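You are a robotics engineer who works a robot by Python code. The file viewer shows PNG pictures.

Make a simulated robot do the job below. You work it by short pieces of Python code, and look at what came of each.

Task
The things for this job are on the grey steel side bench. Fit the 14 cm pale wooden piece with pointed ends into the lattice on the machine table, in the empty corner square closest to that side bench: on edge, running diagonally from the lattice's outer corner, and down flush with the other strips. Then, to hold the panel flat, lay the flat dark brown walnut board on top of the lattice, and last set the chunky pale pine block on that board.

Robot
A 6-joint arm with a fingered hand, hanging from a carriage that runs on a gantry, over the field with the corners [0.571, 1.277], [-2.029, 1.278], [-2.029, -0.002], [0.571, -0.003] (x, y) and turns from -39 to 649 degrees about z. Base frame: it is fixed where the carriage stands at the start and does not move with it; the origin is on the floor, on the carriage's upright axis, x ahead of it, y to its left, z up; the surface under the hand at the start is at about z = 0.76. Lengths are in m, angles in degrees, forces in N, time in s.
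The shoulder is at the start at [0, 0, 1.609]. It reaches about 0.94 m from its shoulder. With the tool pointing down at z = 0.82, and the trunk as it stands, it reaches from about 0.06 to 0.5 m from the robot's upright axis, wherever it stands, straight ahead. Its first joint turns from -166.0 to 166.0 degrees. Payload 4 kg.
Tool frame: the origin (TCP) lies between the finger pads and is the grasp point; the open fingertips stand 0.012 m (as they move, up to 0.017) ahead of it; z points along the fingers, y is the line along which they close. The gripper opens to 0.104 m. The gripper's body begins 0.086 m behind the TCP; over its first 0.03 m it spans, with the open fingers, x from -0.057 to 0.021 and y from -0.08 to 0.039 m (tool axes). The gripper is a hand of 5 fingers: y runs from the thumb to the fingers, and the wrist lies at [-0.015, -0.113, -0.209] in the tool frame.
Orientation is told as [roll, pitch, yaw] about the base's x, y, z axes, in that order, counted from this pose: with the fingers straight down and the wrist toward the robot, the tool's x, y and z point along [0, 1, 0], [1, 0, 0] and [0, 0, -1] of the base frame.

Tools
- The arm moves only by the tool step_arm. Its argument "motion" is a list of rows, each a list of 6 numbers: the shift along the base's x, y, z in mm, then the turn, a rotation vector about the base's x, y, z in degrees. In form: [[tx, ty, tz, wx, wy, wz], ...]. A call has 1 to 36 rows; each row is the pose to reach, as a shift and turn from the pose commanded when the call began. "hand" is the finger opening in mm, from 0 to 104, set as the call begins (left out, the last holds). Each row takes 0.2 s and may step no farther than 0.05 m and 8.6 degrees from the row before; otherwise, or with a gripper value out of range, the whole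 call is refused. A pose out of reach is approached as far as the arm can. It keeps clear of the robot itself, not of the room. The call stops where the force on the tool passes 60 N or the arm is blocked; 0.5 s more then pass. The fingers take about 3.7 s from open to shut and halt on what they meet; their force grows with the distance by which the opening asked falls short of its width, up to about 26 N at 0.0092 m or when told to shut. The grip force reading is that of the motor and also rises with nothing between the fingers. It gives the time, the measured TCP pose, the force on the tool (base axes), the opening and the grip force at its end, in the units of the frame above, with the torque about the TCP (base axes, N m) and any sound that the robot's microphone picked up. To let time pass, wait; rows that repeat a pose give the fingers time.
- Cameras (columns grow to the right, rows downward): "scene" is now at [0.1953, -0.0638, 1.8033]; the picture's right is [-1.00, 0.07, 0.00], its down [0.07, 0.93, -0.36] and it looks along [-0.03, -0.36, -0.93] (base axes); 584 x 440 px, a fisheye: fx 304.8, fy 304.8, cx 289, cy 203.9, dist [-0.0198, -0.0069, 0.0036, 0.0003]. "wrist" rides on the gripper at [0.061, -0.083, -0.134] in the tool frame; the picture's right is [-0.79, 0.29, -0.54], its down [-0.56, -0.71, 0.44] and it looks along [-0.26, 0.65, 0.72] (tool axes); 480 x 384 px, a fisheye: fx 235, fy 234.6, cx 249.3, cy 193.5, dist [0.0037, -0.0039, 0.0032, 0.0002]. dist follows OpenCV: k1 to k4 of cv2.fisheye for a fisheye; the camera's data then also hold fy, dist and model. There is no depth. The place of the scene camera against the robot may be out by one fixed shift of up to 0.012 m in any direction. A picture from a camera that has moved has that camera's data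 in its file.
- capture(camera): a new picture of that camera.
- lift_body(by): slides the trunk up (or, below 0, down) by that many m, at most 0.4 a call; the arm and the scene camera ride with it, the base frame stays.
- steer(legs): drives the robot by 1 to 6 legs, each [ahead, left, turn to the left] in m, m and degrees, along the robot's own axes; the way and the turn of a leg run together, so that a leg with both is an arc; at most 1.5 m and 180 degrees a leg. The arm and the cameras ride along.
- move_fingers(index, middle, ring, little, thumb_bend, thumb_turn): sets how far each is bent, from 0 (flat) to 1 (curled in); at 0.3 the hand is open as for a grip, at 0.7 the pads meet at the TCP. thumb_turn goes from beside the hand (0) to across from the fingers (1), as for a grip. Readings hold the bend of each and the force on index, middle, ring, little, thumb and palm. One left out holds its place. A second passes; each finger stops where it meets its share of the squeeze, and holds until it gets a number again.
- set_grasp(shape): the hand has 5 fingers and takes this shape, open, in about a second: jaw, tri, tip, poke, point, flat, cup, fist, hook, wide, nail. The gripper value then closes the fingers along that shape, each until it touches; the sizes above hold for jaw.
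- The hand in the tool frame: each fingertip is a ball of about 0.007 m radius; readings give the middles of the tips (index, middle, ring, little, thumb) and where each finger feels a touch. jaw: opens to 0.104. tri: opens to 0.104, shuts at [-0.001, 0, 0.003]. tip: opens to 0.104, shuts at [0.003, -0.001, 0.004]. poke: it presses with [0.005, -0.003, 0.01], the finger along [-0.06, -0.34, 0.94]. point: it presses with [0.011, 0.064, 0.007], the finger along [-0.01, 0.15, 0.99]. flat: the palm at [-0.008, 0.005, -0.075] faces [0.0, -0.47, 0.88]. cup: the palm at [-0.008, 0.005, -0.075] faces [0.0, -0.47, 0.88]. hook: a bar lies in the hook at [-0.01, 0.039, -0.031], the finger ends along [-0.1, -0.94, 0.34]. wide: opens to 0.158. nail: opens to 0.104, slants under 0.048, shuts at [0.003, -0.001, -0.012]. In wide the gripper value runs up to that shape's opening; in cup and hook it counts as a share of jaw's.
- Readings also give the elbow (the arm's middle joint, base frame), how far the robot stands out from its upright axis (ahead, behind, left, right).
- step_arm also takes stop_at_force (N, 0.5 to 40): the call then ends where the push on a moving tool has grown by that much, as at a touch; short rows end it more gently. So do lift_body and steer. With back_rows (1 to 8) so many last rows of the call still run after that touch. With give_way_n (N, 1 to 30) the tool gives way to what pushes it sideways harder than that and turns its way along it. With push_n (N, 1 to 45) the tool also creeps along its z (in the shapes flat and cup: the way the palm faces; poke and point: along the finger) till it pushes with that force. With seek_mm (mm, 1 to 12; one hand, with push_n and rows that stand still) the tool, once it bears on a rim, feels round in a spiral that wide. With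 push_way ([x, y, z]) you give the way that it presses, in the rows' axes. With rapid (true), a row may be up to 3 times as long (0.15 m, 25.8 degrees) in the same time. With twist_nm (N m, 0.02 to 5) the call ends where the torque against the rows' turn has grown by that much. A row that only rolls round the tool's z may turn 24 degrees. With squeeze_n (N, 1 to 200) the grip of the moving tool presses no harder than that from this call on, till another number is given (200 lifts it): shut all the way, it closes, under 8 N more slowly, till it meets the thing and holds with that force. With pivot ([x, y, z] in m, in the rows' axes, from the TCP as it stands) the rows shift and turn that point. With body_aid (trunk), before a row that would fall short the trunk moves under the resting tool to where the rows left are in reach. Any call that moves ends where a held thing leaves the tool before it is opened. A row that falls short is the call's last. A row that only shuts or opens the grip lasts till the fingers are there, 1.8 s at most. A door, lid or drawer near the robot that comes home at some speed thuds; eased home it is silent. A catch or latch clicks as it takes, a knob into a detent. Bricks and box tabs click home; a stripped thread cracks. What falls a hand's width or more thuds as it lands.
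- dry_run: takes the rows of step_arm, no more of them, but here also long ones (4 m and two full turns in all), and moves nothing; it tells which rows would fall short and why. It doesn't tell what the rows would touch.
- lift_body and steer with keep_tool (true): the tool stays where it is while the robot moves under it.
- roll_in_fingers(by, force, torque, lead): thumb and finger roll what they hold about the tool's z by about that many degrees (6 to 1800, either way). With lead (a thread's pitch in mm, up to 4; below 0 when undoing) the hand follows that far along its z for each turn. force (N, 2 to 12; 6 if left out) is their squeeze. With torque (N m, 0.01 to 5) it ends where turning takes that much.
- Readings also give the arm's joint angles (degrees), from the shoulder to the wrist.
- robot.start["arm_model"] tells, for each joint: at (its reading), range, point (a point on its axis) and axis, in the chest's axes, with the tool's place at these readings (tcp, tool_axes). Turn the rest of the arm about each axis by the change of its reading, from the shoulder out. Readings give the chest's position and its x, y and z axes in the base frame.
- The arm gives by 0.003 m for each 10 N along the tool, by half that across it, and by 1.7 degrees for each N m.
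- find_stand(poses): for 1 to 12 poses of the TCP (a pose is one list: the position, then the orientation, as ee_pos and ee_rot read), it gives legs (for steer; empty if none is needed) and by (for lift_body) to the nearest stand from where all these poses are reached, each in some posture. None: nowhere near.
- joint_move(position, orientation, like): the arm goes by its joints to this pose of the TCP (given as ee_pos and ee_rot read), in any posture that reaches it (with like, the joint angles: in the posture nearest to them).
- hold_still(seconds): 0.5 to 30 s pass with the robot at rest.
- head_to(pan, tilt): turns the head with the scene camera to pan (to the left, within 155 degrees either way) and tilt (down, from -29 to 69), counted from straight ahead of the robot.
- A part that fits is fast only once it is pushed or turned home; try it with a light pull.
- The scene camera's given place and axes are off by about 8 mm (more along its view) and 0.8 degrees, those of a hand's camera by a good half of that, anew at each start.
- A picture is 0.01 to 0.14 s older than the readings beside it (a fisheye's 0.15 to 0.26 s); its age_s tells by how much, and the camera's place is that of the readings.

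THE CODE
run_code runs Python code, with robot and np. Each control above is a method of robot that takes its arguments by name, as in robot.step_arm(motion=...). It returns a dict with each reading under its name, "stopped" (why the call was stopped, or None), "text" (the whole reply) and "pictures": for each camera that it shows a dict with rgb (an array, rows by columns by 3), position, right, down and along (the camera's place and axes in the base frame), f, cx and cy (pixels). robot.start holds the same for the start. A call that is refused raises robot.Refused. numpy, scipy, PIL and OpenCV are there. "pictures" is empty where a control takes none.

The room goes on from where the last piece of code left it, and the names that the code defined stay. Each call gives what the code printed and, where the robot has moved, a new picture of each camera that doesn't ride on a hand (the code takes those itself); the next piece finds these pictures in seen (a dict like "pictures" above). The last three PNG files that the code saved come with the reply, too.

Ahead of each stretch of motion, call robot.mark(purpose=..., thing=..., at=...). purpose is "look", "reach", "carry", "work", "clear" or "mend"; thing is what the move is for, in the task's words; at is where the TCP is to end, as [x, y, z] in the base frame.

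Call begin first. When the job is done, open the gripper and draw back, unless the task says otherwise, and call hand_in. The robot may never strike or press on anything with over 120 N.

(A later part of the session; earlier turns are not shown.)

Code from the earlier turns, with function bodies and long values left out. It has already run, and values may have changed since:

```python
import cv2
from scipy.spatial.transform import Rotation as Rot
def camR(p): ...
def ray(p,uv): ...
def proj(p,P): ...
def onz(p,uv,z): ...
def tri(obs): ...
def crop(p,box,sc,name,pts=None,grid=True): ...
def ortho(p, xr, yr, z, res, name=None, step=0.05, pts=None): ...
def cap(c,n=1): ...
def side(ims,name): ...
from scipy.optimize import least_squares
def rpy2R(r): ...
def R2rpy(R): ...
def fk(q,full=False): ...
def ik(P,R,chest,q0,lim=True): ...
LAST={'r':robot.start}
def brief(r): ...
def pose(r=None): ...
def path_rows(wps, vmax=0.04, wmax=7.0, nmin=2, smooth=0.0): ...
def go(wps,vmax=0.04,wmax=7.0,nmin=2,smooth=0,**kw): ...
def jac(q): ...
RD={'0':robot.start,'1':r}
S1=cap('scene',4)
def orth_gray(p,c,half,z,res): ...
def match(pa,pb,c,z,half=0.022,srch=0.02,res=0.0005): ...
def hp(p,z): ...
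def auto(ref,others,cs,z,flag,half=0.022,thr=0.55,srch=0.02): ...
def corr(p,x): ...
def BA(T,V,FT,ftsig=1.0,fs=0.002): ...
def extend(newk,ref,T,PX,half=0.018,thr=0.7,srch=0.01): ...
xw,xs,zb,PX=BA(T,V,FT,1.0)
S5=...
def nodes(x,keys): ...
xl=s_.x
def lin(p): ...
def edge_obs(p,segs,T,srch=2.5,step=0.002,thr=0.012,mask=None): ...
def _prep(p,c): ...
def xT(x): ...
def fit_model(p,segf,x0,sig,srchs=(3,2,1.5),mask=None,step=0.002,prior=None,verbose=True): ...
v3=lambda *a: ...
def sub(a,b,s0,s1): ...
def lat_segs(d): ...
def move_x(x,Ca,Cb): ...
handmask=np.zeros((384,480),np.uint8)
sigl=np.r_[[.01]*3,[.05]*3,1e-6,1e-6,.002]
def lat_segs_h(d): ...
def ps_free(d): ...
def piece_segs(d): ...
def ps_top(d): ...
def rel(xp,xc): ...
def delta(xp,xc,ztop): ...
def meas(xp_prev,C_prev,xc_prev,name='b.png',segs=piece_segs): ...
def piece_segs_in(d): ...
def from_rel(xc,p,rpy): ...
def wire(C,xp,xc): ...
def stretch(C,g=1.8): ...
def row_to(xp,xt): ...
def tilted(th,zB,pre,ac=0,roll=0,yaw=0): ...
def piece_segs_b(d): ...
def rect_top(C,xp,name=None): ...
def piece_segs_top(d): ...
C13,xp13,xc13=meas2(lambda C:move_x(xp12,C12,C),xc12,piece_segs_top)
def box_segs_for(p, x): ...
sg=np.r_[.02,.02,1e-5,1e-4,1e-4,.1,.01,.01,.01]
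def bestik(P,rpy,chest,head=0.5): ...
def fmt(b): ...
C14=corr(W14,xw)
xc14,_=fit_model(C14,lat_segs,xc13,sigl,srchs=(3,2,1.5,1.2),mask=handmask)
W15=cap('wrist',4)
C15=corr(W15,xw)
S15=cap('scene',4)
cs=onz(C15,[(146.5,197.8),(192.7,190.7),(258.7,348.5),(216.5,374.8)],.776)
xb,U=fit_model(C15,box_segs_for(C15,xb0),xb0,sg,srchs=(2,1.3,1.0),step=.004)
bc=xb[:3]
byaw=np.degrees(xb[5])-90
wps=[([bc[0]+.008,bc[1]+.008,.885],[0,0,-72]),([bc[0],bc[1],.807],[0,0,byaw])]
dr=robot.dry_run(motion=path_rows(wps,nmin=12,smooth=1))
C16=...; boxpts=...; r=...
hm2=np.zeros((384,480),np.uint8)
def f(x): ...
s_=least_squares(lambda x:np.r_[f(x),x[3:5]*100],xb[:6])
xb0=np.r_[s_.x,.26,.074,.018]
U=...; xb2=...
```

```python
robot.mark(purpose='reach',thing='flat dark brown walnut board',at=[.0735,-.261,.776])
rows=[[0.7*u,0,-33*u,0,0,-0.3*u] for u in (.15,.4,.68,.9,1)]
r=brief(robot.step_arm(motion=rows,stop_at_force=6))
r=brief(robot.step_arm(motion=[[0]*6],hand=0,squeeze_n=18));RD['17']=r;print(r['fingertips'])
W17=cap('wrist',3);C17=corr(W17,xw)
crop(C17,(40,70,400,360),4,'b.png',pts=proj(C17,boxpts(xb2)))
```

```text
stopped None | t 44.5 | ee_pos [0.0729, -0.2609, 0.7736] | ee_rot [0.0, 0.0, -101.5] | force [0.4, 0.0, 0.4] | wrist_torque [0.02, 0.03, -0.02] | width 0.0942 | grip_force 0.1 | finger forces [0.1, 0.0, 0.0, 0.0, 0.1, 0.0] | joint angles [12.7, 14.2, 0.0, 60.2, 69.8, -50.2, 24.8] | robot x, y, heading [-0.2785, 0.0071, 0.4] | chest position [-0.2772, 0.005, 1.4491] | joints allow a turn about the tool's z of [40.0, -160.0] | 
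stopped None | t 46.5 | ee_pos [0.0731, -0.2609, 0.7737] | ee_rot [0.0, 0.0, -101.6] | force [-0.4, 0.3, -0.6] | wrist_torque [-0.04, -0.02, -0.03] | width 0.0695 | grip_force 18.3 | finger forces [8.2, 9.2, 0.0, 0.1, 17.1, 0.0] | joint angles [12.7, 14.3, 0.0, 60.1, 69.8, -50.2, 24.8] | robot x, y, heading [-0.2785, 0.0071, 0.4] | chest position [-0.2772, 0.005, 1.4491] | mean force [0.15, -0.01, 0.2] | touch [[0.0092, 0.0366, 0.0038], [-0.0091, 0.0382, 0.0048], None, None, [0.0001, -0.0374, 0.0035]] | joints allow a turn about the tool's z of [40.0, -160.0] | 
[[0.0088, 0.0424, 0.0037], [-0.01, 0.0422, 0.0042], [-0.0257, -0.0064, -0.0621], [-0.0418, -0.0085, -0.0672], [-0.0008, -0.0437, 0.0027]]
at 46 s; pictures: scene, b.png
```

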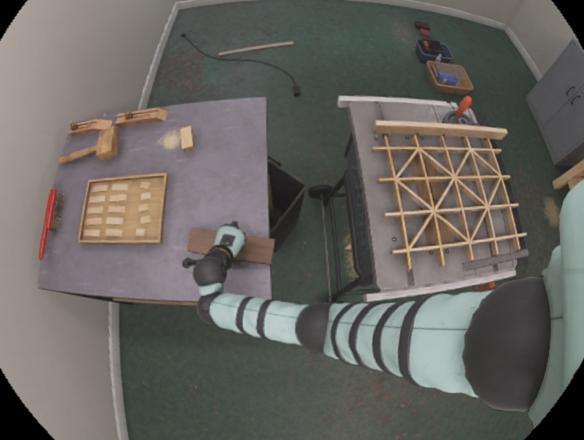

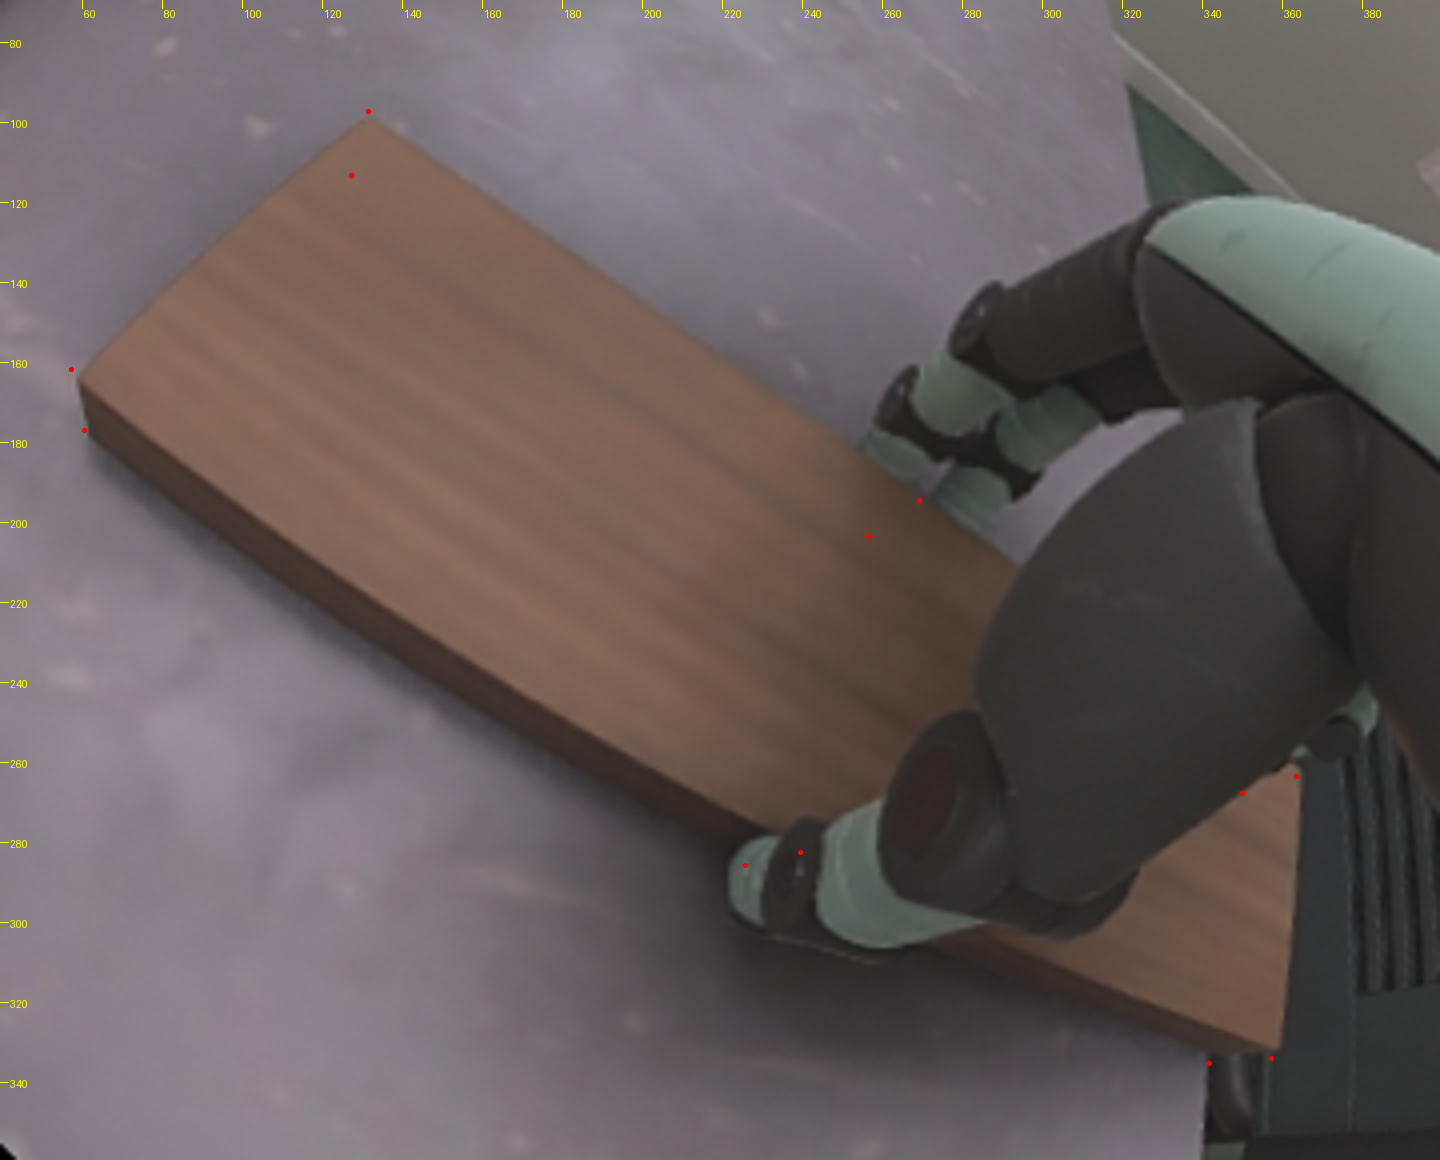

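```python
print([fmt(bestik([-.634,-.352,z],[0,0,-89],v3(-.92,0,1.629))) for z in (.895,.92)])
def fitboard(C,x0):
    x,U=fit_model(C,box_segs_for(C,x0),x0,np.r_[.02,.02,.02,.1,.1,.1,1e-6,1e-4,1e-4],srchs=(4,3,2,1.3),step=.004,mask=hm2);return x
xb17=fitboard(C17,xb2)
robot.mark(purpose='carry',thing='flat dark brown walnut board',at=[-.634,-.352,.90])
r=brief(robot.lift_body(by=0.18))
C18=corr(cap('wrist',3),xw);xb18=fitboard(C18,move_x(xb17,C17,C18))
if r['stopped'] is None and r['width']>.06 and np.abs(np.degrees(xb18[3:5])).max()<1.5:
    r=brief(robot.steer(legs=[[-0.64,0,0]]))
    C19=corr(cap('wrist',3),xw);xb19=fitboard(C19,move_x(xb18,C18,C19));S19=cap('scene',3)
    crop(C19,(0,0,480,384),3,'b.png',pts=proj(C19,boxpts(xb19)))
else: crop(C18,(0,0,480,384),3,'b.png',pts=proj(C18,boxpts(xb18)))
```

```text
['[34, 8, 58, 38, -36, 24] e=0.000 d=-0.0225', '[34, 6, 66, 41, -41, 20] e=0.000 d=-0.0233']
n 133 med 0.108 pos [ 0.0723 -0.2614  0.7813] rpy [ -0.02  -0.08 -10.69] dims [260.      74.5697  17.9579] sd [0.17 0.12 0.11] [0.11 0.1  0.04] 
  per seg [(0, -0.03), (1, -0.03), (2, -0.05), (3, 0.0), (4, -0.0)]
stopped None | t 49.2 | ee_pos [0.0717, -0.2608, 0.9545] | ee_rot [0.0, 0.0, -101.5] | force [0.3, -0.4, -1.9] | wrist_torque [0.01, -0.02, 0.0] | width 0.0683 | grip_force 17.4 | finger forces [8.6, 9.4, 0.0, 0.0, 18.0, 0.1] | joint angles [12.8, 14.3, 0.0, 59.9, 69.5, -50.1, 25.0] | robot x, y, heading [-0.2785, 0.0071, 0.4] | chest position [-0.2774, 0.0035, 1.629] | touch [[0.009, 0.0375, 0.0047], [-0.0105, 0.0378, 0.0042], None, None, [-0.0009, -0.0383, 0.0025]] | 
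n 137 med 0.076 pos [ 0.0737 -0.2624  0.9592] rpy [ -0.25  -0.41 -11.43] dims [260.      74.5744  17.9014] sd [0.15 0.11 0.1 ] [0.11 0.09 0.04] 
  per seg [(0, -0.01), (1, 0.0), (2, -0.02), (3, 0.01), (4, 0.01)]
stopped None | t 52.8 | ee_pos [-0.5656, -0.2678, 0.9547] | ee_rot [0.0, 0.2, -101.8] | force [0.5, -0.3, -2.7] | wrist_torque [-0.02, 0.03, -0.02] | width 0.0683 | grip_force 18.0 | finger forces [8.4, 9.9, 0.0, 0.1, 18.3, 0.0] | joint angles [12.7, 14.3, 0.0, 60.1, 69.8, -50.2, 24.8] | robot x, y, heading [-0.9177, -0.0018, 0.7] | chest position [-0.9144, 0.0002, 1.628] | touch [[0.0098, 0.0376, 0.0043], [-0.0093, 0.0381, 0.0041], None, None, [-0.0003, -0.0376, 0.0028]] | 
n 130 med 0.134 pos [-0.5643 -0.2694  0.9603] rpy [ -0.34  -0.41 -11.16] dims [260.      74.6051  17.4364] sd [0.32 0.21 0.21] [0.21 0.21 0.07] 
  per seg [(0, 0.09), (1, 0.02), (2, -0.04), (3, -0.03), (4, -0.0)]
at 53 s; pictures: scene, b.png
```

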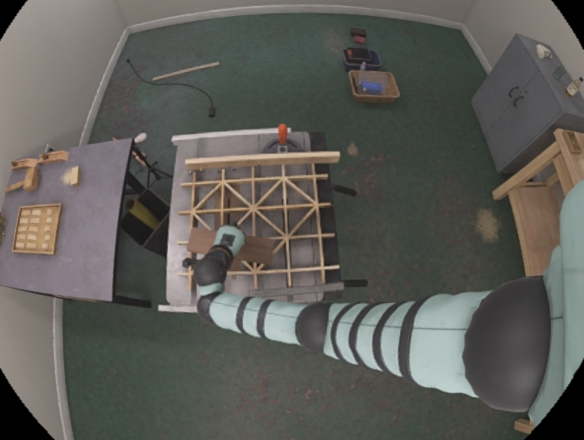

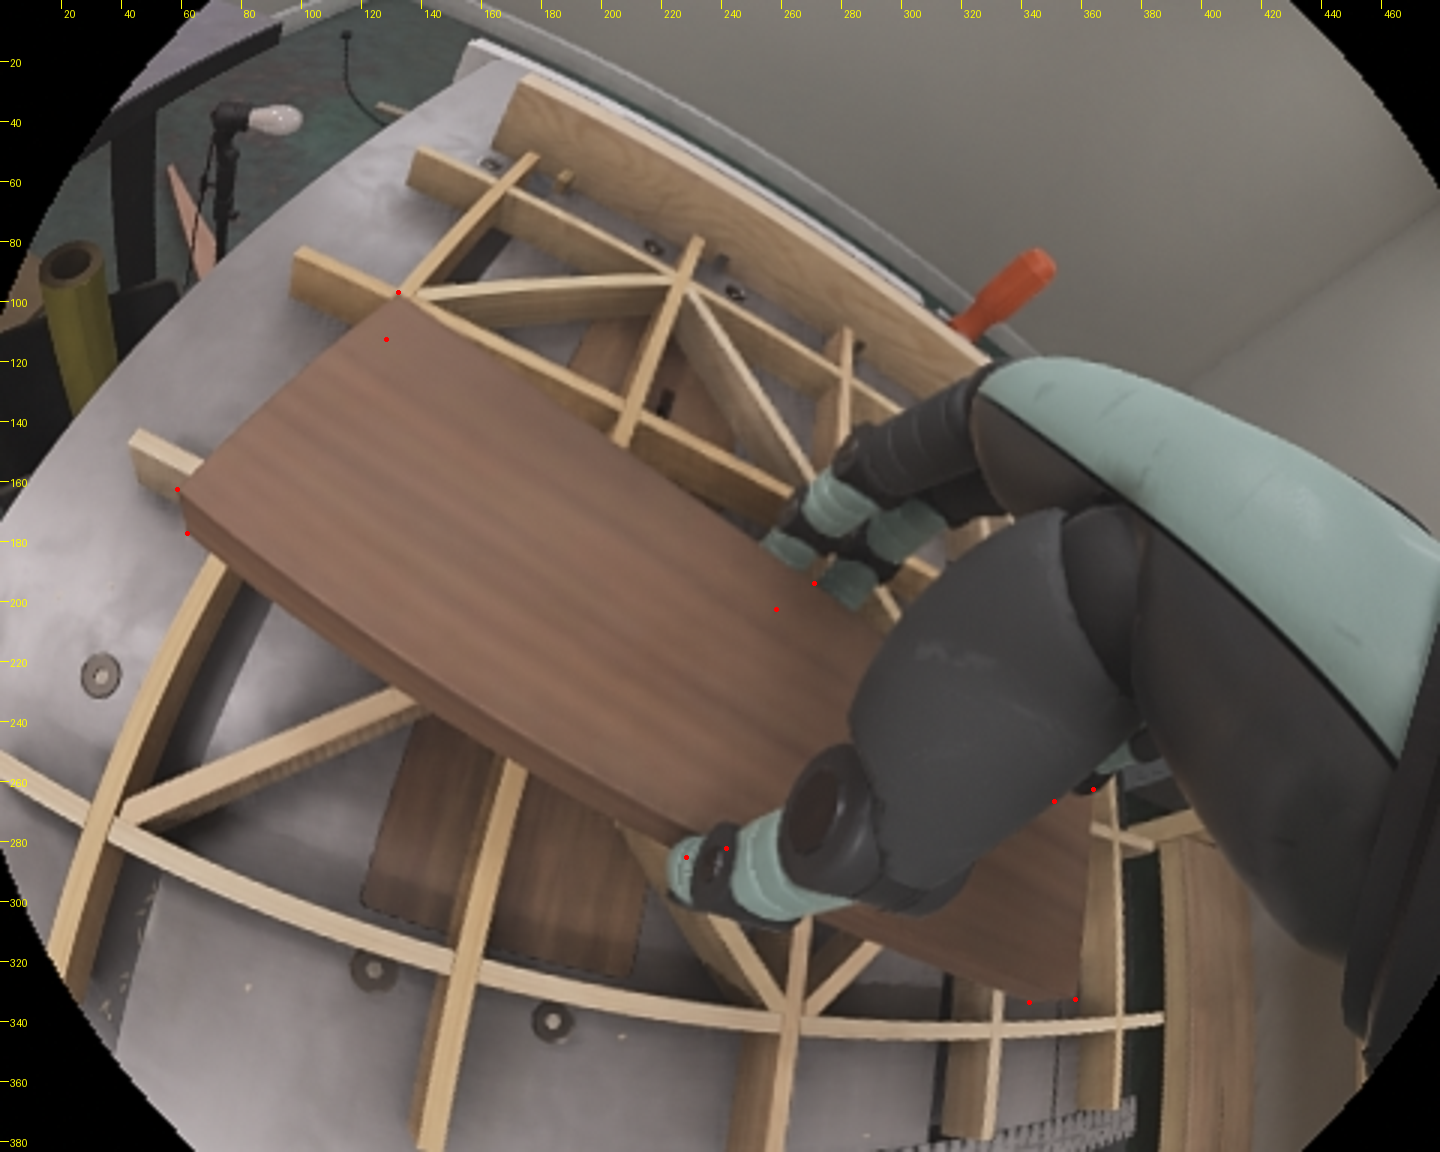

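```python
nw={(0,0):(35,274),(1,0):(154.7,322.3),(2,0):(263.5,340.3),(3,0):(332.3,341.8),(1,3):(226.7,93.5),(1,2):(209.7,137.3),(2,3):(281,124.3)}
s_=least_squares(lambda x:(proj(C19,nodes(np.r_[x,.1055,.1055],nw))-list(nw.values())).ravel(),xl[:4]);print(s_.x,np.std(s_.fun))
LC=nodes(np.r_[s_.x,.1055,.1055],[(2,1.5)])[0];print('centre',LC)
P,_=pose();off=P-xb19[:3];tgt=LC+[0,0,.018]+off;print(tgt)
yw=-101.8+11.2+np.degrees(s_.x[3])
wps=[([tgt[0]+.008,tgt[1]+.01,tgt[2]+.025],[0.2,0.4,yw-1]),([tgt[0],tgt[1],tgt[2]+.009],[0.2,0.5,yw])]
dr=robot.dry_run(motion=path_rows(wps,vmax=.025,smooth=1));print(dr['text'])
if dr['text'].startswith('every'):
    robot.mark(purpose='carry',thing='flat dark brown walnut board',at=tgt.round(4).tolist())
    r=go(wps,vmax=.025,smooth=1)
    r=brief(robot.step_arm(motion=[[0,0,-z,0,0,0] for z in (3,5.5,7.5,9,10.5,12,13.5,15)],stop_at_force=4))
    C20=corr(cap('wrist',3),xw);xb20=fitboard(C20,move_x(xb19,C19,C20))
    crop(C20,(0,0,480,384),3,'b.png')
```

```text
[-0.4736 -0.25    0.8862  0.0062] 0.720002703716599
centre [-0.6312 -0.3565  0.8862]
[-0.6325 -0.3549  0.8986]
every row is in reach
fingertips at the last pose, as now bent (base frame): [[-0.623, -0.396, 0.904], [-0.642, -0.396, 0.904], [-0.66, -0.351, 0.974], [-0.676, -0.348, 0.979], [-0.632, -0.312, 0.906]]
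stopped None | t 54.5 | ee_pos [-0.6349, -0.3542, 0.9076] | ee_rot [0.2, 0.5, -90.3] | force [0.0, 0.2, -2.4] | wrist_torque [-0.01, 0.04, 0.02] | width 0.0683 | grip_force 17.7 | finger forces [8.7, 9.3, 0.0, 0.0, 17.9, 0.0] | joint angles [34.8, 7.0, 0.0, 62.5, 39.5, -39.4, 22.3] | robot x, y, heading [-0.918, -0.0017, 0.7] | chest position [-0.9147, 0.0002, 1.628] | touch [[0.0087, 0.0372, 0.0047], [-0.0104, 0.0378, 0.0037], None, None, [0.0015, -0.0374, 0.0027]] | joints allow a turn about the tool's z of [40.0, -110.0] | 
stopped stopped in row 7: the force on the tool changed by as much as was asked; the commanded pose now lies on the row's line, as far along as the tool got | t 56.4 | ee_pos [-0.6354, -0.3543, 0.8986] | ee_rot [0.2, 0.4, -90.4] | force [-0.5, 0.3, -1.6] | wrist_torque [-0.06, 0.01, -0.03] | width 0.0682 | grip_force 18.2 | finger forces [8.1, 9.8, 0.0, 0.0, 18.2, 0.0] | joint angles [34.9, 7.7, 0.0, 59.6, 38.5, -37.7, 23.9] | robot x, y, heading [-0.918, -0.0018, 0.7] | chest position [-0.9148, 0.0002, 1.6279] | touch [[0.0093, 0.0371, 0.0044], [-0.0097, 0.0374, 0.0036], None, None, [0.0002, -0.0382, 0.0029]] | joints allow a turn about the tool's z of [40.0, -100.0] | stopped in row 7 the force on the tool changed by as much as was asked; the commanded pose now lies on the row's line, as far along as the tool got | 
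n 132 med 0.114 pos [-0.6346 -0.3555  0.9037] rpy [ 0.08 -0.29  0.21] dims [260.      77.0239  17.422 ] sd [0.33 0.21 0.21] [0.12 0.18 0.07] 
  per seg [(0, -0.03), (1, 0.02), (2, -0.0), (3, -0.03), (4, -0.04)]
at 56 s; pictures: scene, b.png
```

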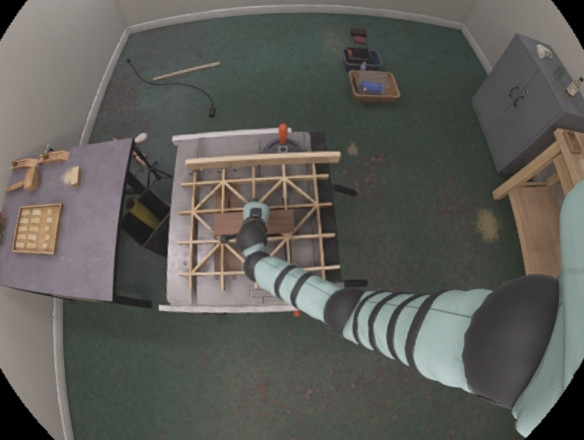

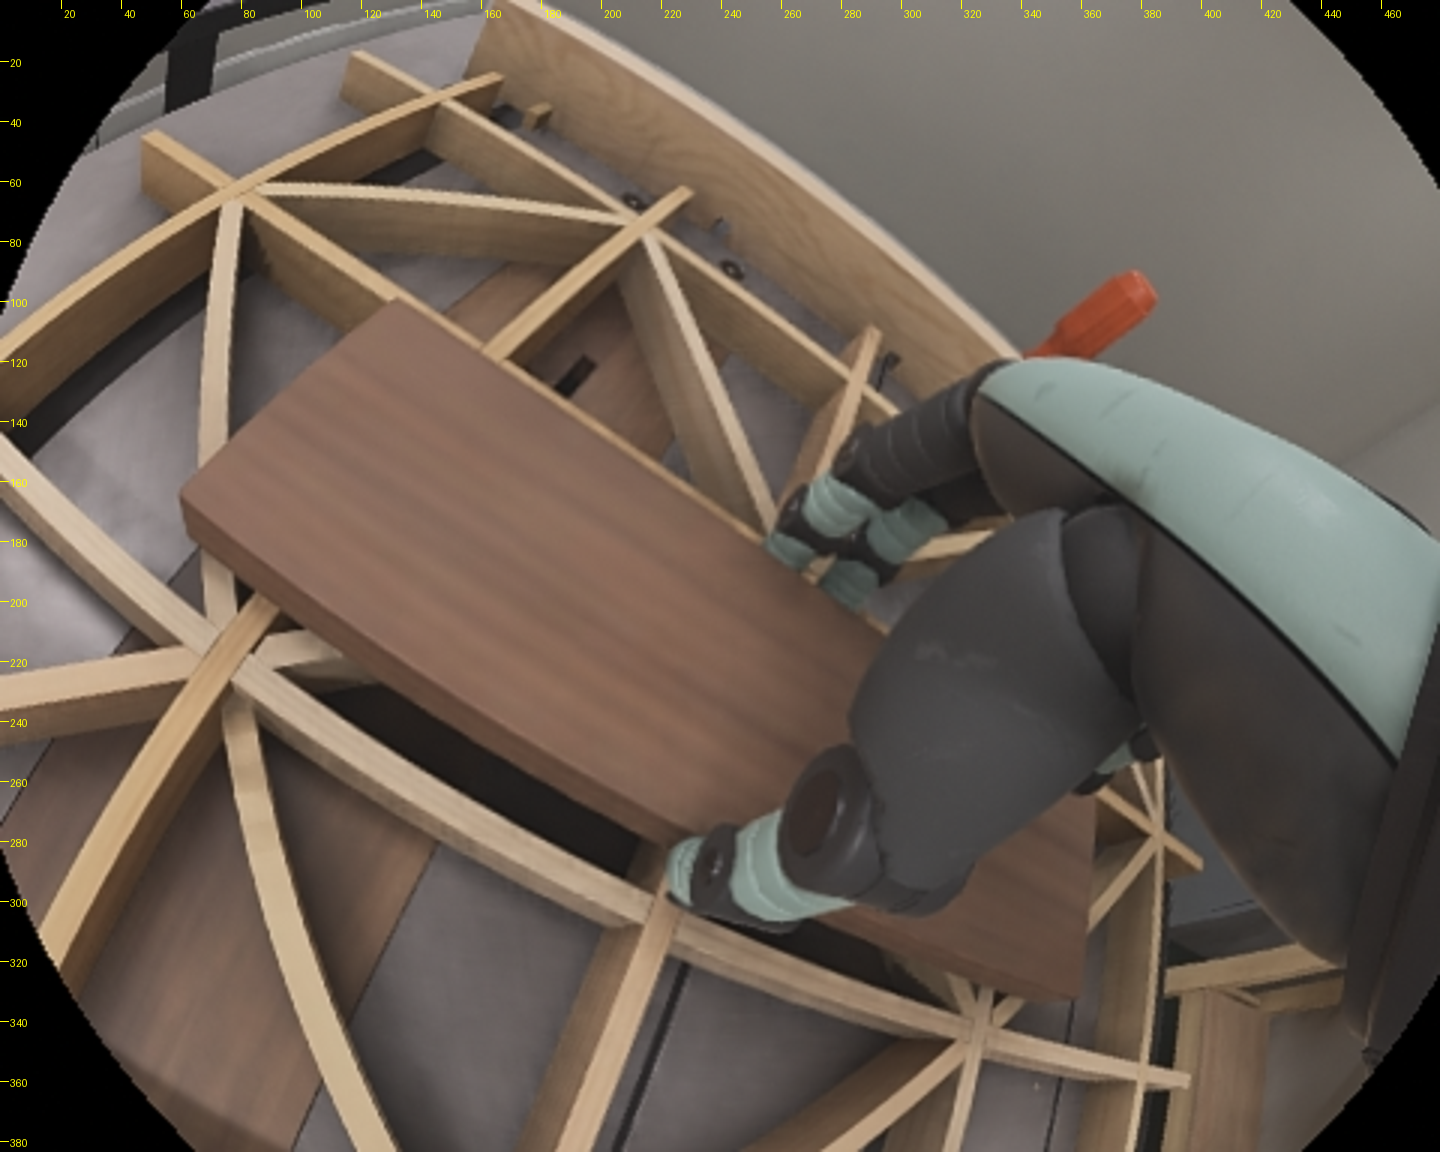

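```python
for cz in (1.40,1.36,1.32):
    for cx in (-.06,0,.06):
        print(cz,cx,'pick',fmt(bestik([.236,-.644,.78],[0,0,-78.6],v3(cx,0,cz))),'place',[fmt(bestik([-.634,-.355,z],[0,0,-180],v3(cx,0,cz))) for z in (.922,.98)])
robot.mark(purpose='clear',thing='flat dark brown walnut board',at=[-.635,-.37,1.02])
rows=[[0,0,0,0,0,0]]*2+[[0,0,.5,0,0,0],[0,0,1.5,0,0,0],[0,0,4,0,0,0],[0,0,12,0,0,0],[0,0,28,0,0,0],[0,-2,52,0,0,2],[0,-7,80,0,0,5],[0,-12,104,0,0,8.5],[0,-15,116,0,0,10.5],[0,-16,121,0,0,11.5]]
dr=robot.dry_run(motion=rows);print(dr['text'])
if dr['text'].startswith('every'):
    r=brief(robot.step_arm(motion=rows,hand=104))
    C21=corr(cap('wrist',3),xw);xb21=fitboard(C21,np.r_[xb20[:6],.26,.0746,.018])
    crop(C21,(0,0,480,384),3,'b.png',pts=proj(C21,boxpts(xb21)))
```

```text
1.4 -0.06 pick [64, 48, 12, 8, -19, 9] e=0.143 d=-0.0000 place ['[138, 40, 57, 49, -57, -8] e=0.000 d=-0.0261', '[137, 43, 61, 62, -62, -22] e=0.000 d=-0.0256']
1.4 0 pick [69, 49, 12, 6, -24, 5] e=0.001 d=-0.0000 place ['[143, 50, 36, 35, -50, 3] e=0.000 d=-0.0205', '[142, 51, 46, 45, -58, -8] e=0.000 d=-0.0237']
1.4 0.06 pick [76, 37, 36, 3, -36, 1] e=0.000 d=-0.0198 place ['[149, 61, 11, 19, -32, 15] e=0.137 d=-0.0000', '[148, 67, 10, 25, -41, 10] e=0.038 d=-0.0000']
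1.36 -0.06 pick [63, 49, 20, 11, -32, 7] e=0.000 d=-0.0080 place ['[137, 42, 60, 58, -61, -18] e=0.000 d=-0.0258', '[137, 47, 63, 72, -64, -33] e=0.000 d=-0.0254']
1.36 0 pick [69, 38, 41, 8, -42, 3] e=0.000 d=-0.0225 place ['[143, 50, 44, 41, -56, -4] e=0.000 d=-0.0232', '[142, 53, 49, 52, -61, -16] e=0.000 d=-0.0242']
1.36 0.06 pick [76, 33, 50, 3, -46, 1] e=0.000 d=-0.0254 place ['[148, 66, 11, 23, -39, 12] e=0.064 d=-0.0000', '[147, 68, 17, 30, -49, 4] e=0.000 d=-0.0068']
1.32 -0.06 pick [63, 42, 41, 14, -46, 3] e=0.000 d=-0.0219 place ['[137, 45, 62, 68, -63, -28] e=0.000 d=-0.0255', '[136, 52, 63, 82, -65, -43] e=0.000 d=-0.0252']
1.32 0 pick [69, 36, 53, 10, -51, 0] e=0.000 d=-0.0249 place ['[142, 52, 48, 49, -60, -12] e=0.000 d=-0.0240', '[141, 57, 50, 60, -64, -24] e=0.000 d=-0.0244']
1.32 0.06 pick [75, 32, 60, 4, -54, 0] e=0.000 d=-0.0251 place ['[147, 70, 10, 27, -43, 8] e=0.012 d=-0.0000', '[146, 67, 26, 37, -56, -3] e=0.000 d=-0.0143']
every row is in reach
fingertips at the last pose, as now bent (base frame): [[-0.615, -0.41, 1.015], [-0.634, -0.413, 1.015], [-0.66, -0.372, 1.085], [-0.676, -0.372, 1.09], [-0.641, -0.328, 1.016]]
stopped None | t 60.5 | ee_pos [-0.6327, -0.3714, 1.0188] | ee_rot [0.2, 0.3, -78.6] | force [-1.0, -0.4, 0.1] | wrist_torque [0.02, 0.0, 0.0] | width 0.1024 | grip_force 0.1 | finger forces [0.0, 0.1, 0.1, 0.1, 0.0, 0.0] | joint angles [39.5, 1.9, 0.0, 90.2, 40.9, -54.9, -1.8] | robot x, y, heading [-0.918, -0.0018, 0.7] | chest position [-0.9148, 0.0001, 1.628] | joints allow a turn about the tool's z of [40.0, -130.0] | 
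n 169 med 0.068 pos [-0.6324 -0.3541  0.9029] rpy [-8.17  0.43  0.03] dims [260.      79.7883  17.9989] sd [0.23 0.11 0.31] [0.16 0.19 0.04] 
  per seg [(0, 0.07), (1, 0.03), (2, -0.02), (3, -0.16), (4, -0.02)]
at 61 s; pictures: scene, b.png
```

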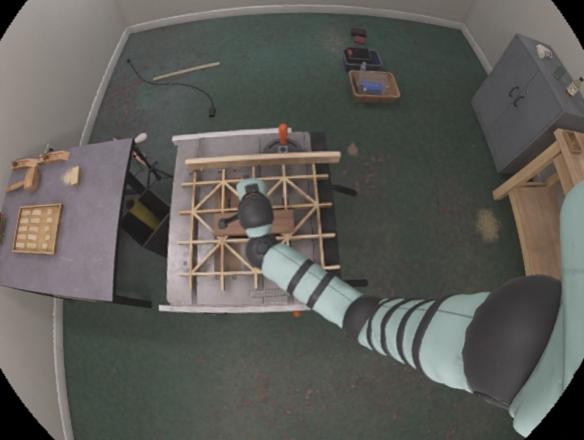

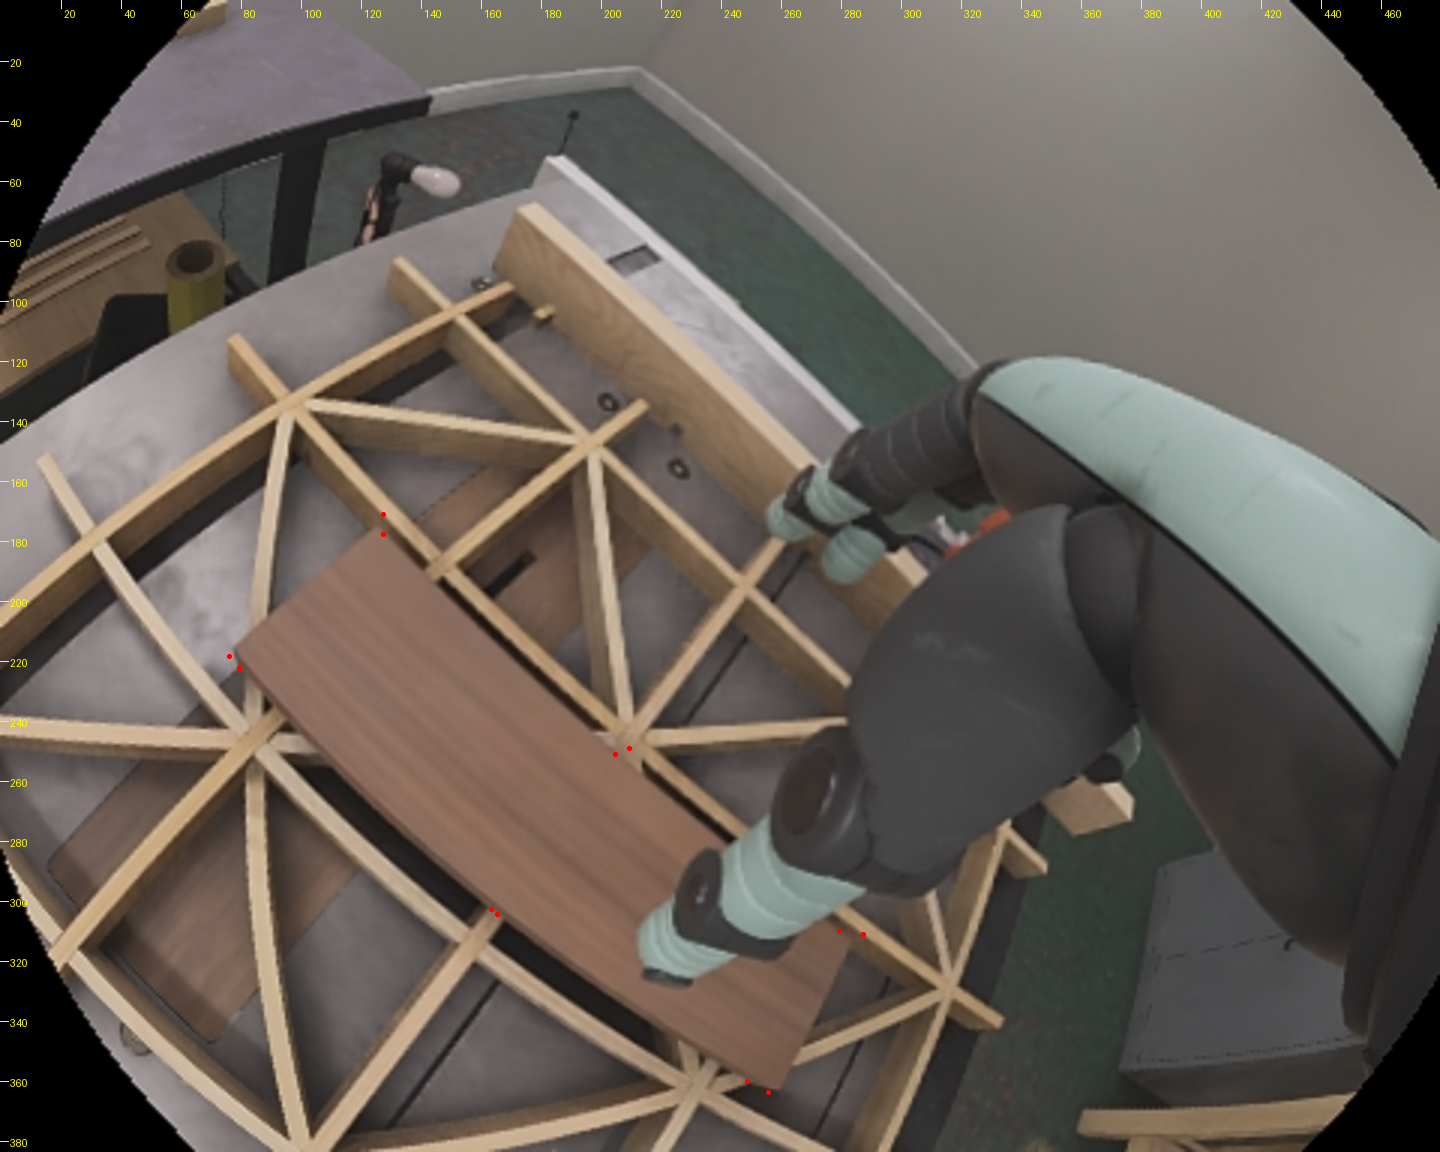

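```python
cs=onz(C21,[(77,215.7),(126,176.5),(259.5,362)],.904);print(cs,np.linalg.norm(cs[0]-cs[1]),np.linalg.norm(cs[0]-cs[2]),(cs[1]+cs[2])/2)
robot.mark(purpose='reach',thing='chunky pale pine block',at=[.236,-.644,.782])
r=brief(robot.steer(legs=[[0.905,-0.005,0]]))
wps=[([.236,-.644,1.10],[0,0,-78.6])]
dr=robot.dry_run(motion=path_rows(wps));print(dr['text'])
chp=np.array(r['chest position']);chp[2]=1.355;hd=r['robot x, y, heading'][2]
print('pick',fmt(bestik([.236,-.644,.78],[0,0,-78.6],chp,hd)),'place',[fmt(bestik([-.634,-.355,z],[0,0,-180],chp,hd)) for z in (.922,.98)])
if dr['text'].startswith('every') and r['stopped'] is None:
    r=go(wps)
    C22=corr(cap('wrist',3),xw)
    r=brief(robot.lift_body(by=-0.272))
    C23=corr(cap('wrist',4),xw);S23=cap('scene',3)
    xk0=np.r_[.236,-.644,.792,0,0,np.radians(-78.6),.09,.04,.03]
    side([crop(C22,(100,200,260,360),4,None,pts=proj(C22,boxpts(xk0))),crop(C23,(150,150,330,340),4,None,pts=proj(C23,boxpts(xk0)))],'b.png')
```

```text
[[-0.5036 -0.3161  0.904 ]
 [-0.5054 -0.3893  0.904 ]
 [-0.7622 -0.3181  0.904 ]] 0.07325238338048191 0.25859057430402754 [-0.6338 -0.3537  0.904 ]
stopped None | t 65.1 | ee_pos [0.2579, -0.373, 1.0194] | ee_rot [0.3, 0.2, -79.0] | force [0.2, 0.3, -0.8] | wrist_torque [0.01, 0.0, -0.02] | width 0.1024 | grip_force 0.0 | finger forces [0.0, 0.0, 0.0, 0.1, 0.0, 0.0] | joint angles [39.4, 1.9, 0.0, 90.2, 41.0, -54.9, -1.8] | robot x, y, heading [-0.0237, 0.0037, 0.3] | chest position [-0.0217, 0.0003, 1.6288] | 
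every row is in reach
fingertips at the last pose, as now bent (base frame): [[0.259, -0.699, 1.096], [0.238, -0.704, 1.095], [0.21, -0.643, 1.154], [0.193, -0.644, 1.161], [0.225, -0.587, 1.097]]
pick [67, 40, 38, 10, -41, 3] e=0.000 d=-0.0210 place ['[140, 47, 51, 48, -59, -10] e=0.000 d=-0.0250', '[140, 51, 55, 61, -63, -23] e=0.000 d=-0.0251']
stopped None | t 67.5 | ee_pos [0.2356, -0.6431, 1.1001] | ee_rot [0.2, 0.2, -78.6] | force [-0.1, 0.7, -0.3] | wrist_torque [0.04, -0.01, 0.0] | width 0.1024 | grip_force 0.1 | finger forces [0.0, 0.0, 0.0, 0.0, 0.0, 0.1] | joint angles [66.1, 37.4, 0.0, 51.4, 11.8, -52.1, 0.6] | robot x, y, heading [-0.0241, 0.0038, 0.3] | chest position [-0.0222, 0.0004, 1.6288] | joints allow a turn about the tool's z of [30.0, -40.0] | 
stopped None | t 71.3 | ee_pos [0.2351, -0.6438, 0.827] | ee_rot [0.2, 0.2, -78.6] | force [-0.3, 0.1, -0.3] | wrist_torque [0.01, 0.01, -0.01] | width 0.1024 | grip_force 0.1 | finger forces [0.1, 0.0, 0.0, 0.0, 0.0, 0.0] | joint angles [66.1, 37.4, 0.0, 51.5, 11.8, -52.1, 0.6] | robot x, y, heading [-0.0241, 0.0037, 0.3] | chest position [-0.0197, -0.0001, 1.3572] |
at 71 s; pictures: scene, b.png
```

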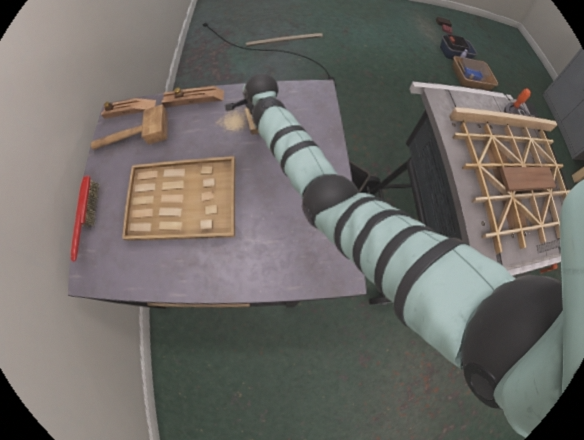

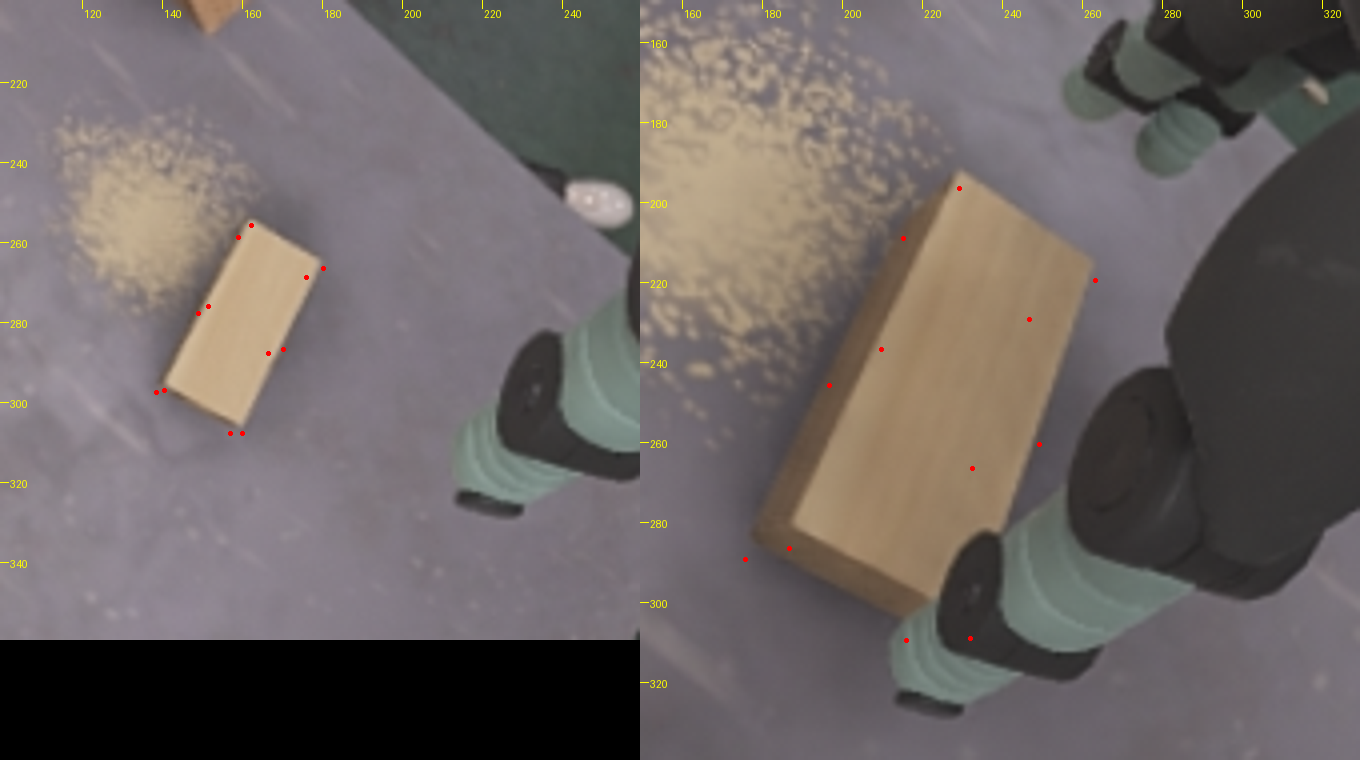

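```python
hm3=np.zeros((384,480),np.uint8)
cv2.fillPoly(hm3,[np.array([(208,330),(208,303),(220,298),(225,282),(238,277),(252,268),(256,248),(275,236),(278,200),(480,150),(480,384)])],1)
print(proj(C23,boxpts(xk0)).round(0)[[0,2,8,9]])
s_=least_squares(lambda x:(proj(C23,boxpts(np.r_[x[:3],0,0,x[3],.09,.04,x[4]])[[0,2,8,9]])-[(229,191.5),(262.5,214.3),(187,280.5),(176.8,284)]).ravel(),[.236,-.648,.792,np.radians(-78.6),.03]);print(s_.x,s_.fun)
xk0=np.r_[s_.x[:3],0,0,s_.x[3],.09,.04,s_.x[4]]
xk,U=fit_model(C23,box_segs_for(C23,xk0),xk0,np.r_[.02,.02,.02,.005,.005,.1,1e-6,.003,.005],srchs=(2,1.3,1.0),step=.003,mask=hm3)
_=fit_model(C22,box_segs_for(dict(C22,f=300),xk),xk,np.r_[.02,.02,1e-5,.005,.005,.1,.01,.003,.005],srchs=(2,1.3,1.0),step=.003,mask=hm3)
Pt,Rt=pose();print('block top centre in tool',(xk[:3]-Pt)@Rt)
```

```text
[[229. 197.]
 [263. 220.]
 [187. 287.]
 [176. 289.]]
[ 0.2391 -0.6478  0.7925 -1.3626  0.0281] [-0.2974  0.0009  0.2624  0.092   0.0538 -0.0488 -0.0115 -0.034 ]
n 98 med 0.06 pos [ 0.2387 -0.6476  0.7926] rpy [  0.28  -0.01 -78.42] dims [90.     39.9309 29.2081] sd [0.1  0.18 0.38] [0.32 0.14 0.08] 
  per seg [(0, -0.0), (1, -0.01), (2, 0.03), (3, 0.01), (4, -0.0), (5, -0.04)]
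n 74 med 0.053 pos [ 0.2383 -0.6461  0.7926] rpy [  0.29  -0.05 -78.46] dims [89.7345 40.0353 29.2081] sd [0.06 0.09 0.01] [0.29 0.29 0.15] 
  per seg [(0, 0.0), (1, -0.0), (2, 0.0), (3, 0.01)]
block top centre in tool [0.0027 0.0046 0.0344]
at 71 s; pictures: none, as the robot has not moved
```

```python
d=(xk[:3]-Pt)*1000;d[2]-=9
robot.mark(purpose='reach',thing='chunky pale pine block',at=(Pt+d/1000).round(4).tolist())
rows=[[d[0]*min(1,u*2.5),d[1]*min(1,u*2.5),d[2]*u,-.2*u,-.2*u,0.2*u] for u in (.15,.4,.65,.88,1)]
dr=robot.dry_run(motion=rows);print(dr['text'])
if dr['text'].startswith('every'):
    r=brief(robot.step_arm(motion=rows,stop_at_force=5))
    if r['stopped'] is None:
        r=brief(robot.step_arm(motion=[[0]*6],hand=0,squeeze_n=12));print(r['fingertips'])
    C24=corr(cap('wrist',3),xw)
    crop(C24,(150,130,370,350),5,'b.png',pts=proj(C24,boxpts(xk)))
```

```text
every row is in reach
fingertips at the last pose, as now bent (base frame): [[0.262, -0.703, 0.781], [0.241, -0.708, 0.78], [0.212, -0.646, 0.839], [0.196, -0.648, 0.846], [0.228, -0.59, 0.782]]
stopped None | t 73.6 | ee_pos [0.2385, -0.6482, 0.7834] | ee_rot [0.2, 0.1, -78.6] | force [-0.3, -0.4, -0.5] | wrist_torque [-0.01, 0.0, -0.01] | width 0.1024 | grip_force 0.2 | finger forces [0.0, 0.0, 0.0, 0.0, 0.0, 0.2] | joint angles [66.3, 41.6, 0.0, 35.7, 9.4, -40.6, 3.6] | robot x, y, heading [-0.0241, 0.0037, 0.3] | chest position [-0.0197, -0.0001, 1.3572] | joints allow a turn about the tool's z of [20.0, -30.0] | 
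stopped None | t 75.1 | ee_pos [0.2383, -0.6481, 0.7832] | ee_rot [0.2, 0.1, -78.6] | force [-0.6, -0.8, 0.0] | wrist_torque [0.01, -0.02, 0.04] | width 0.0874 | grip_force 11.8 | finger forces [6.8, 5.8, 0.0, 0.0, 12.5, 0.0] | joint angles [66.3, 41.5, 0.0, 35.7, 9.4, -40.6, 3.6] | robot x, y, heading [-0.0241, 0.0037, 0.3] | chest position [-0.0197, -0.0001, 1.3572] | mean force [0.01, 0.05, -0.14] | touch [[0.0099, 0.0448, 0.0009], [-0.0096, 0.0455, 0.0047], None, None, [-0.0004, -0.0453, -0.0054]] | joints allow a turn about the tool's z of [20.0, -30.0] | 
[[0.0093, 0.0506, 0.0037], [-0.0108, 0.0506, 0.0034], [-0.0261, -0.007, -0.0599], [-0.0424, -0.0089, -0.0664], [-0.0005, -0.0511, 0.0022]]
at 75 s; pictures: scene, b.png
```

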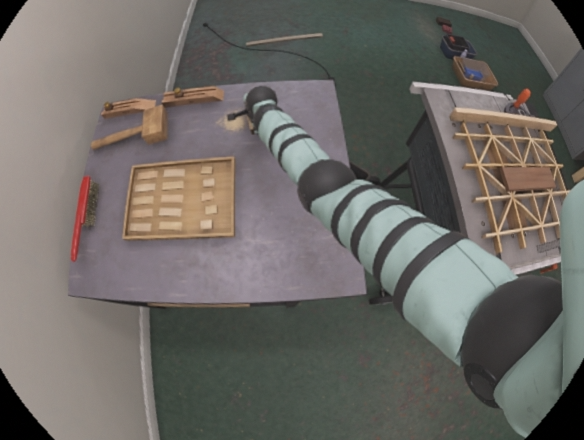

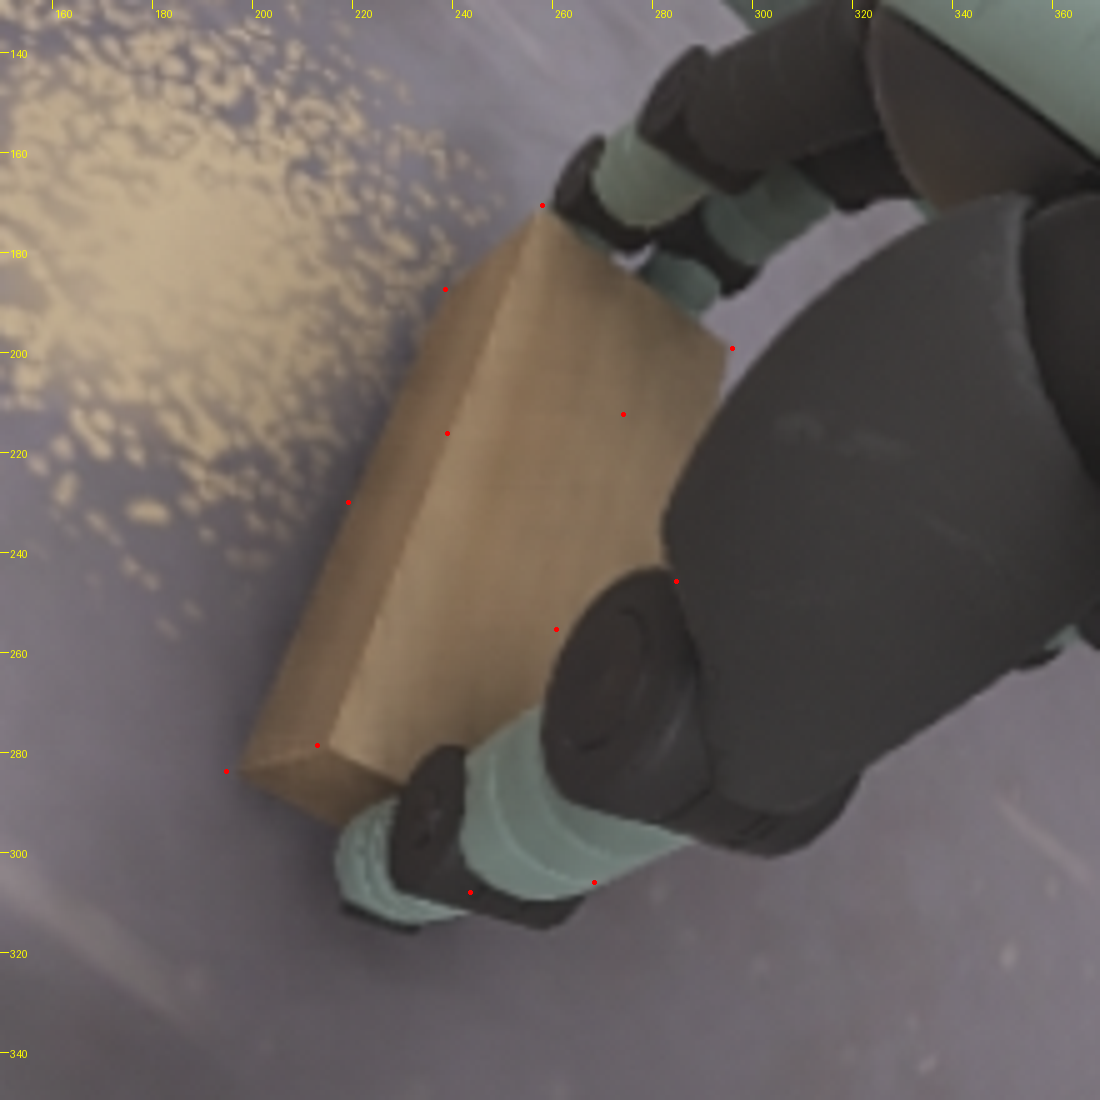

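```python
print('lamp',tri([(corr(S1,xs),(306,120)),(corr(S5,xs),(139,117)),(C21,(145,60))]))
print('fence top corner',tri([(C21,(172.5,68)),(C19,(174,25.5)),(corr(S1,xs),(430.3,150.5))]))
wps=[([.236,-.646,.85],[0,0,-79]),([.06,-.62,.965],[0,0,-94]),([-.24,-.51,.985],[0,0,-128]),([-.50,-.40,.975],[0,0,-164]),([-.634,-.354,.948],[0,0,-179.7])]
rows=path_rows(wps,vmax=.04,smooth=2);print(len(rows))
dr=robot.dry_run(motion=rows);print(dr['text'])
q=np.array(LAST['r']['joint angles']);P0_,Ra=pose();chp=np.array(LAST['r']['chest position']);els=[]
for rw in rows:
    q,e=ik(P0_+np.array(rw[:3])/1000,Rot.from_rotvec(rw[3:],degrees=True).as_matrix()@Ra,chp,q);els.append(fk(q,True)[2][3]+chp)
print('lowest elbow',min(els,key=lambda v:v[2]))
if dr['text'].startswith('every'):
    robot.mark(purpose='carry',thing='chunky pale pine block',at=[-.634,-.354,.924])
    r=brief(robot.step_arm(motion=rows))
    C25=corr(cap('wrist',3),xw)
    crop(C25,(0,0,480,384),3,'b.png',pts=proj(C25,boxpts(np.r_[-.634,-.354,.904,0,0,.004,.26,.0746,.018])))
```

```text
lamp (array([ 0.0346, -0.9851,  0.5412]), [array([-0.3,  1.2]), array([ 0.7, -1.1]), array([-0.3, -0.6])])
fence top corner (array([-0.3874, -0.5839,  0.9112]), [array([-0.9,  0.2]), array([-1.9,  1.1]), array([ 0.8, -1. ])])
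28
would fall short: row 10, 11, 12, 13, 14, 15, 16, 17, 18, 19, 20, 21, 22, 23, 24, 25, 26, 27 (row 10: joint 4 at its end (1 is at the shoulder); short by 0.008 m and 1.0 degrees; another posture of the arm reaches the last pose; with body_aid the robot looks for a place from which the rows are in reach)
fingertips at the last pose, as now bent (base frame): [[-0.683, -0.364, 0.945], [-0.683, -0.344, 0.945], [-0.626, -0.328, 1.009], [-0.624, -0.312, 1.015], [-0.582, -0.354, 0.945]]
lowest elbow [-0.0579 -0.1885  1.0321]
at 75 s; pictures: scene
```

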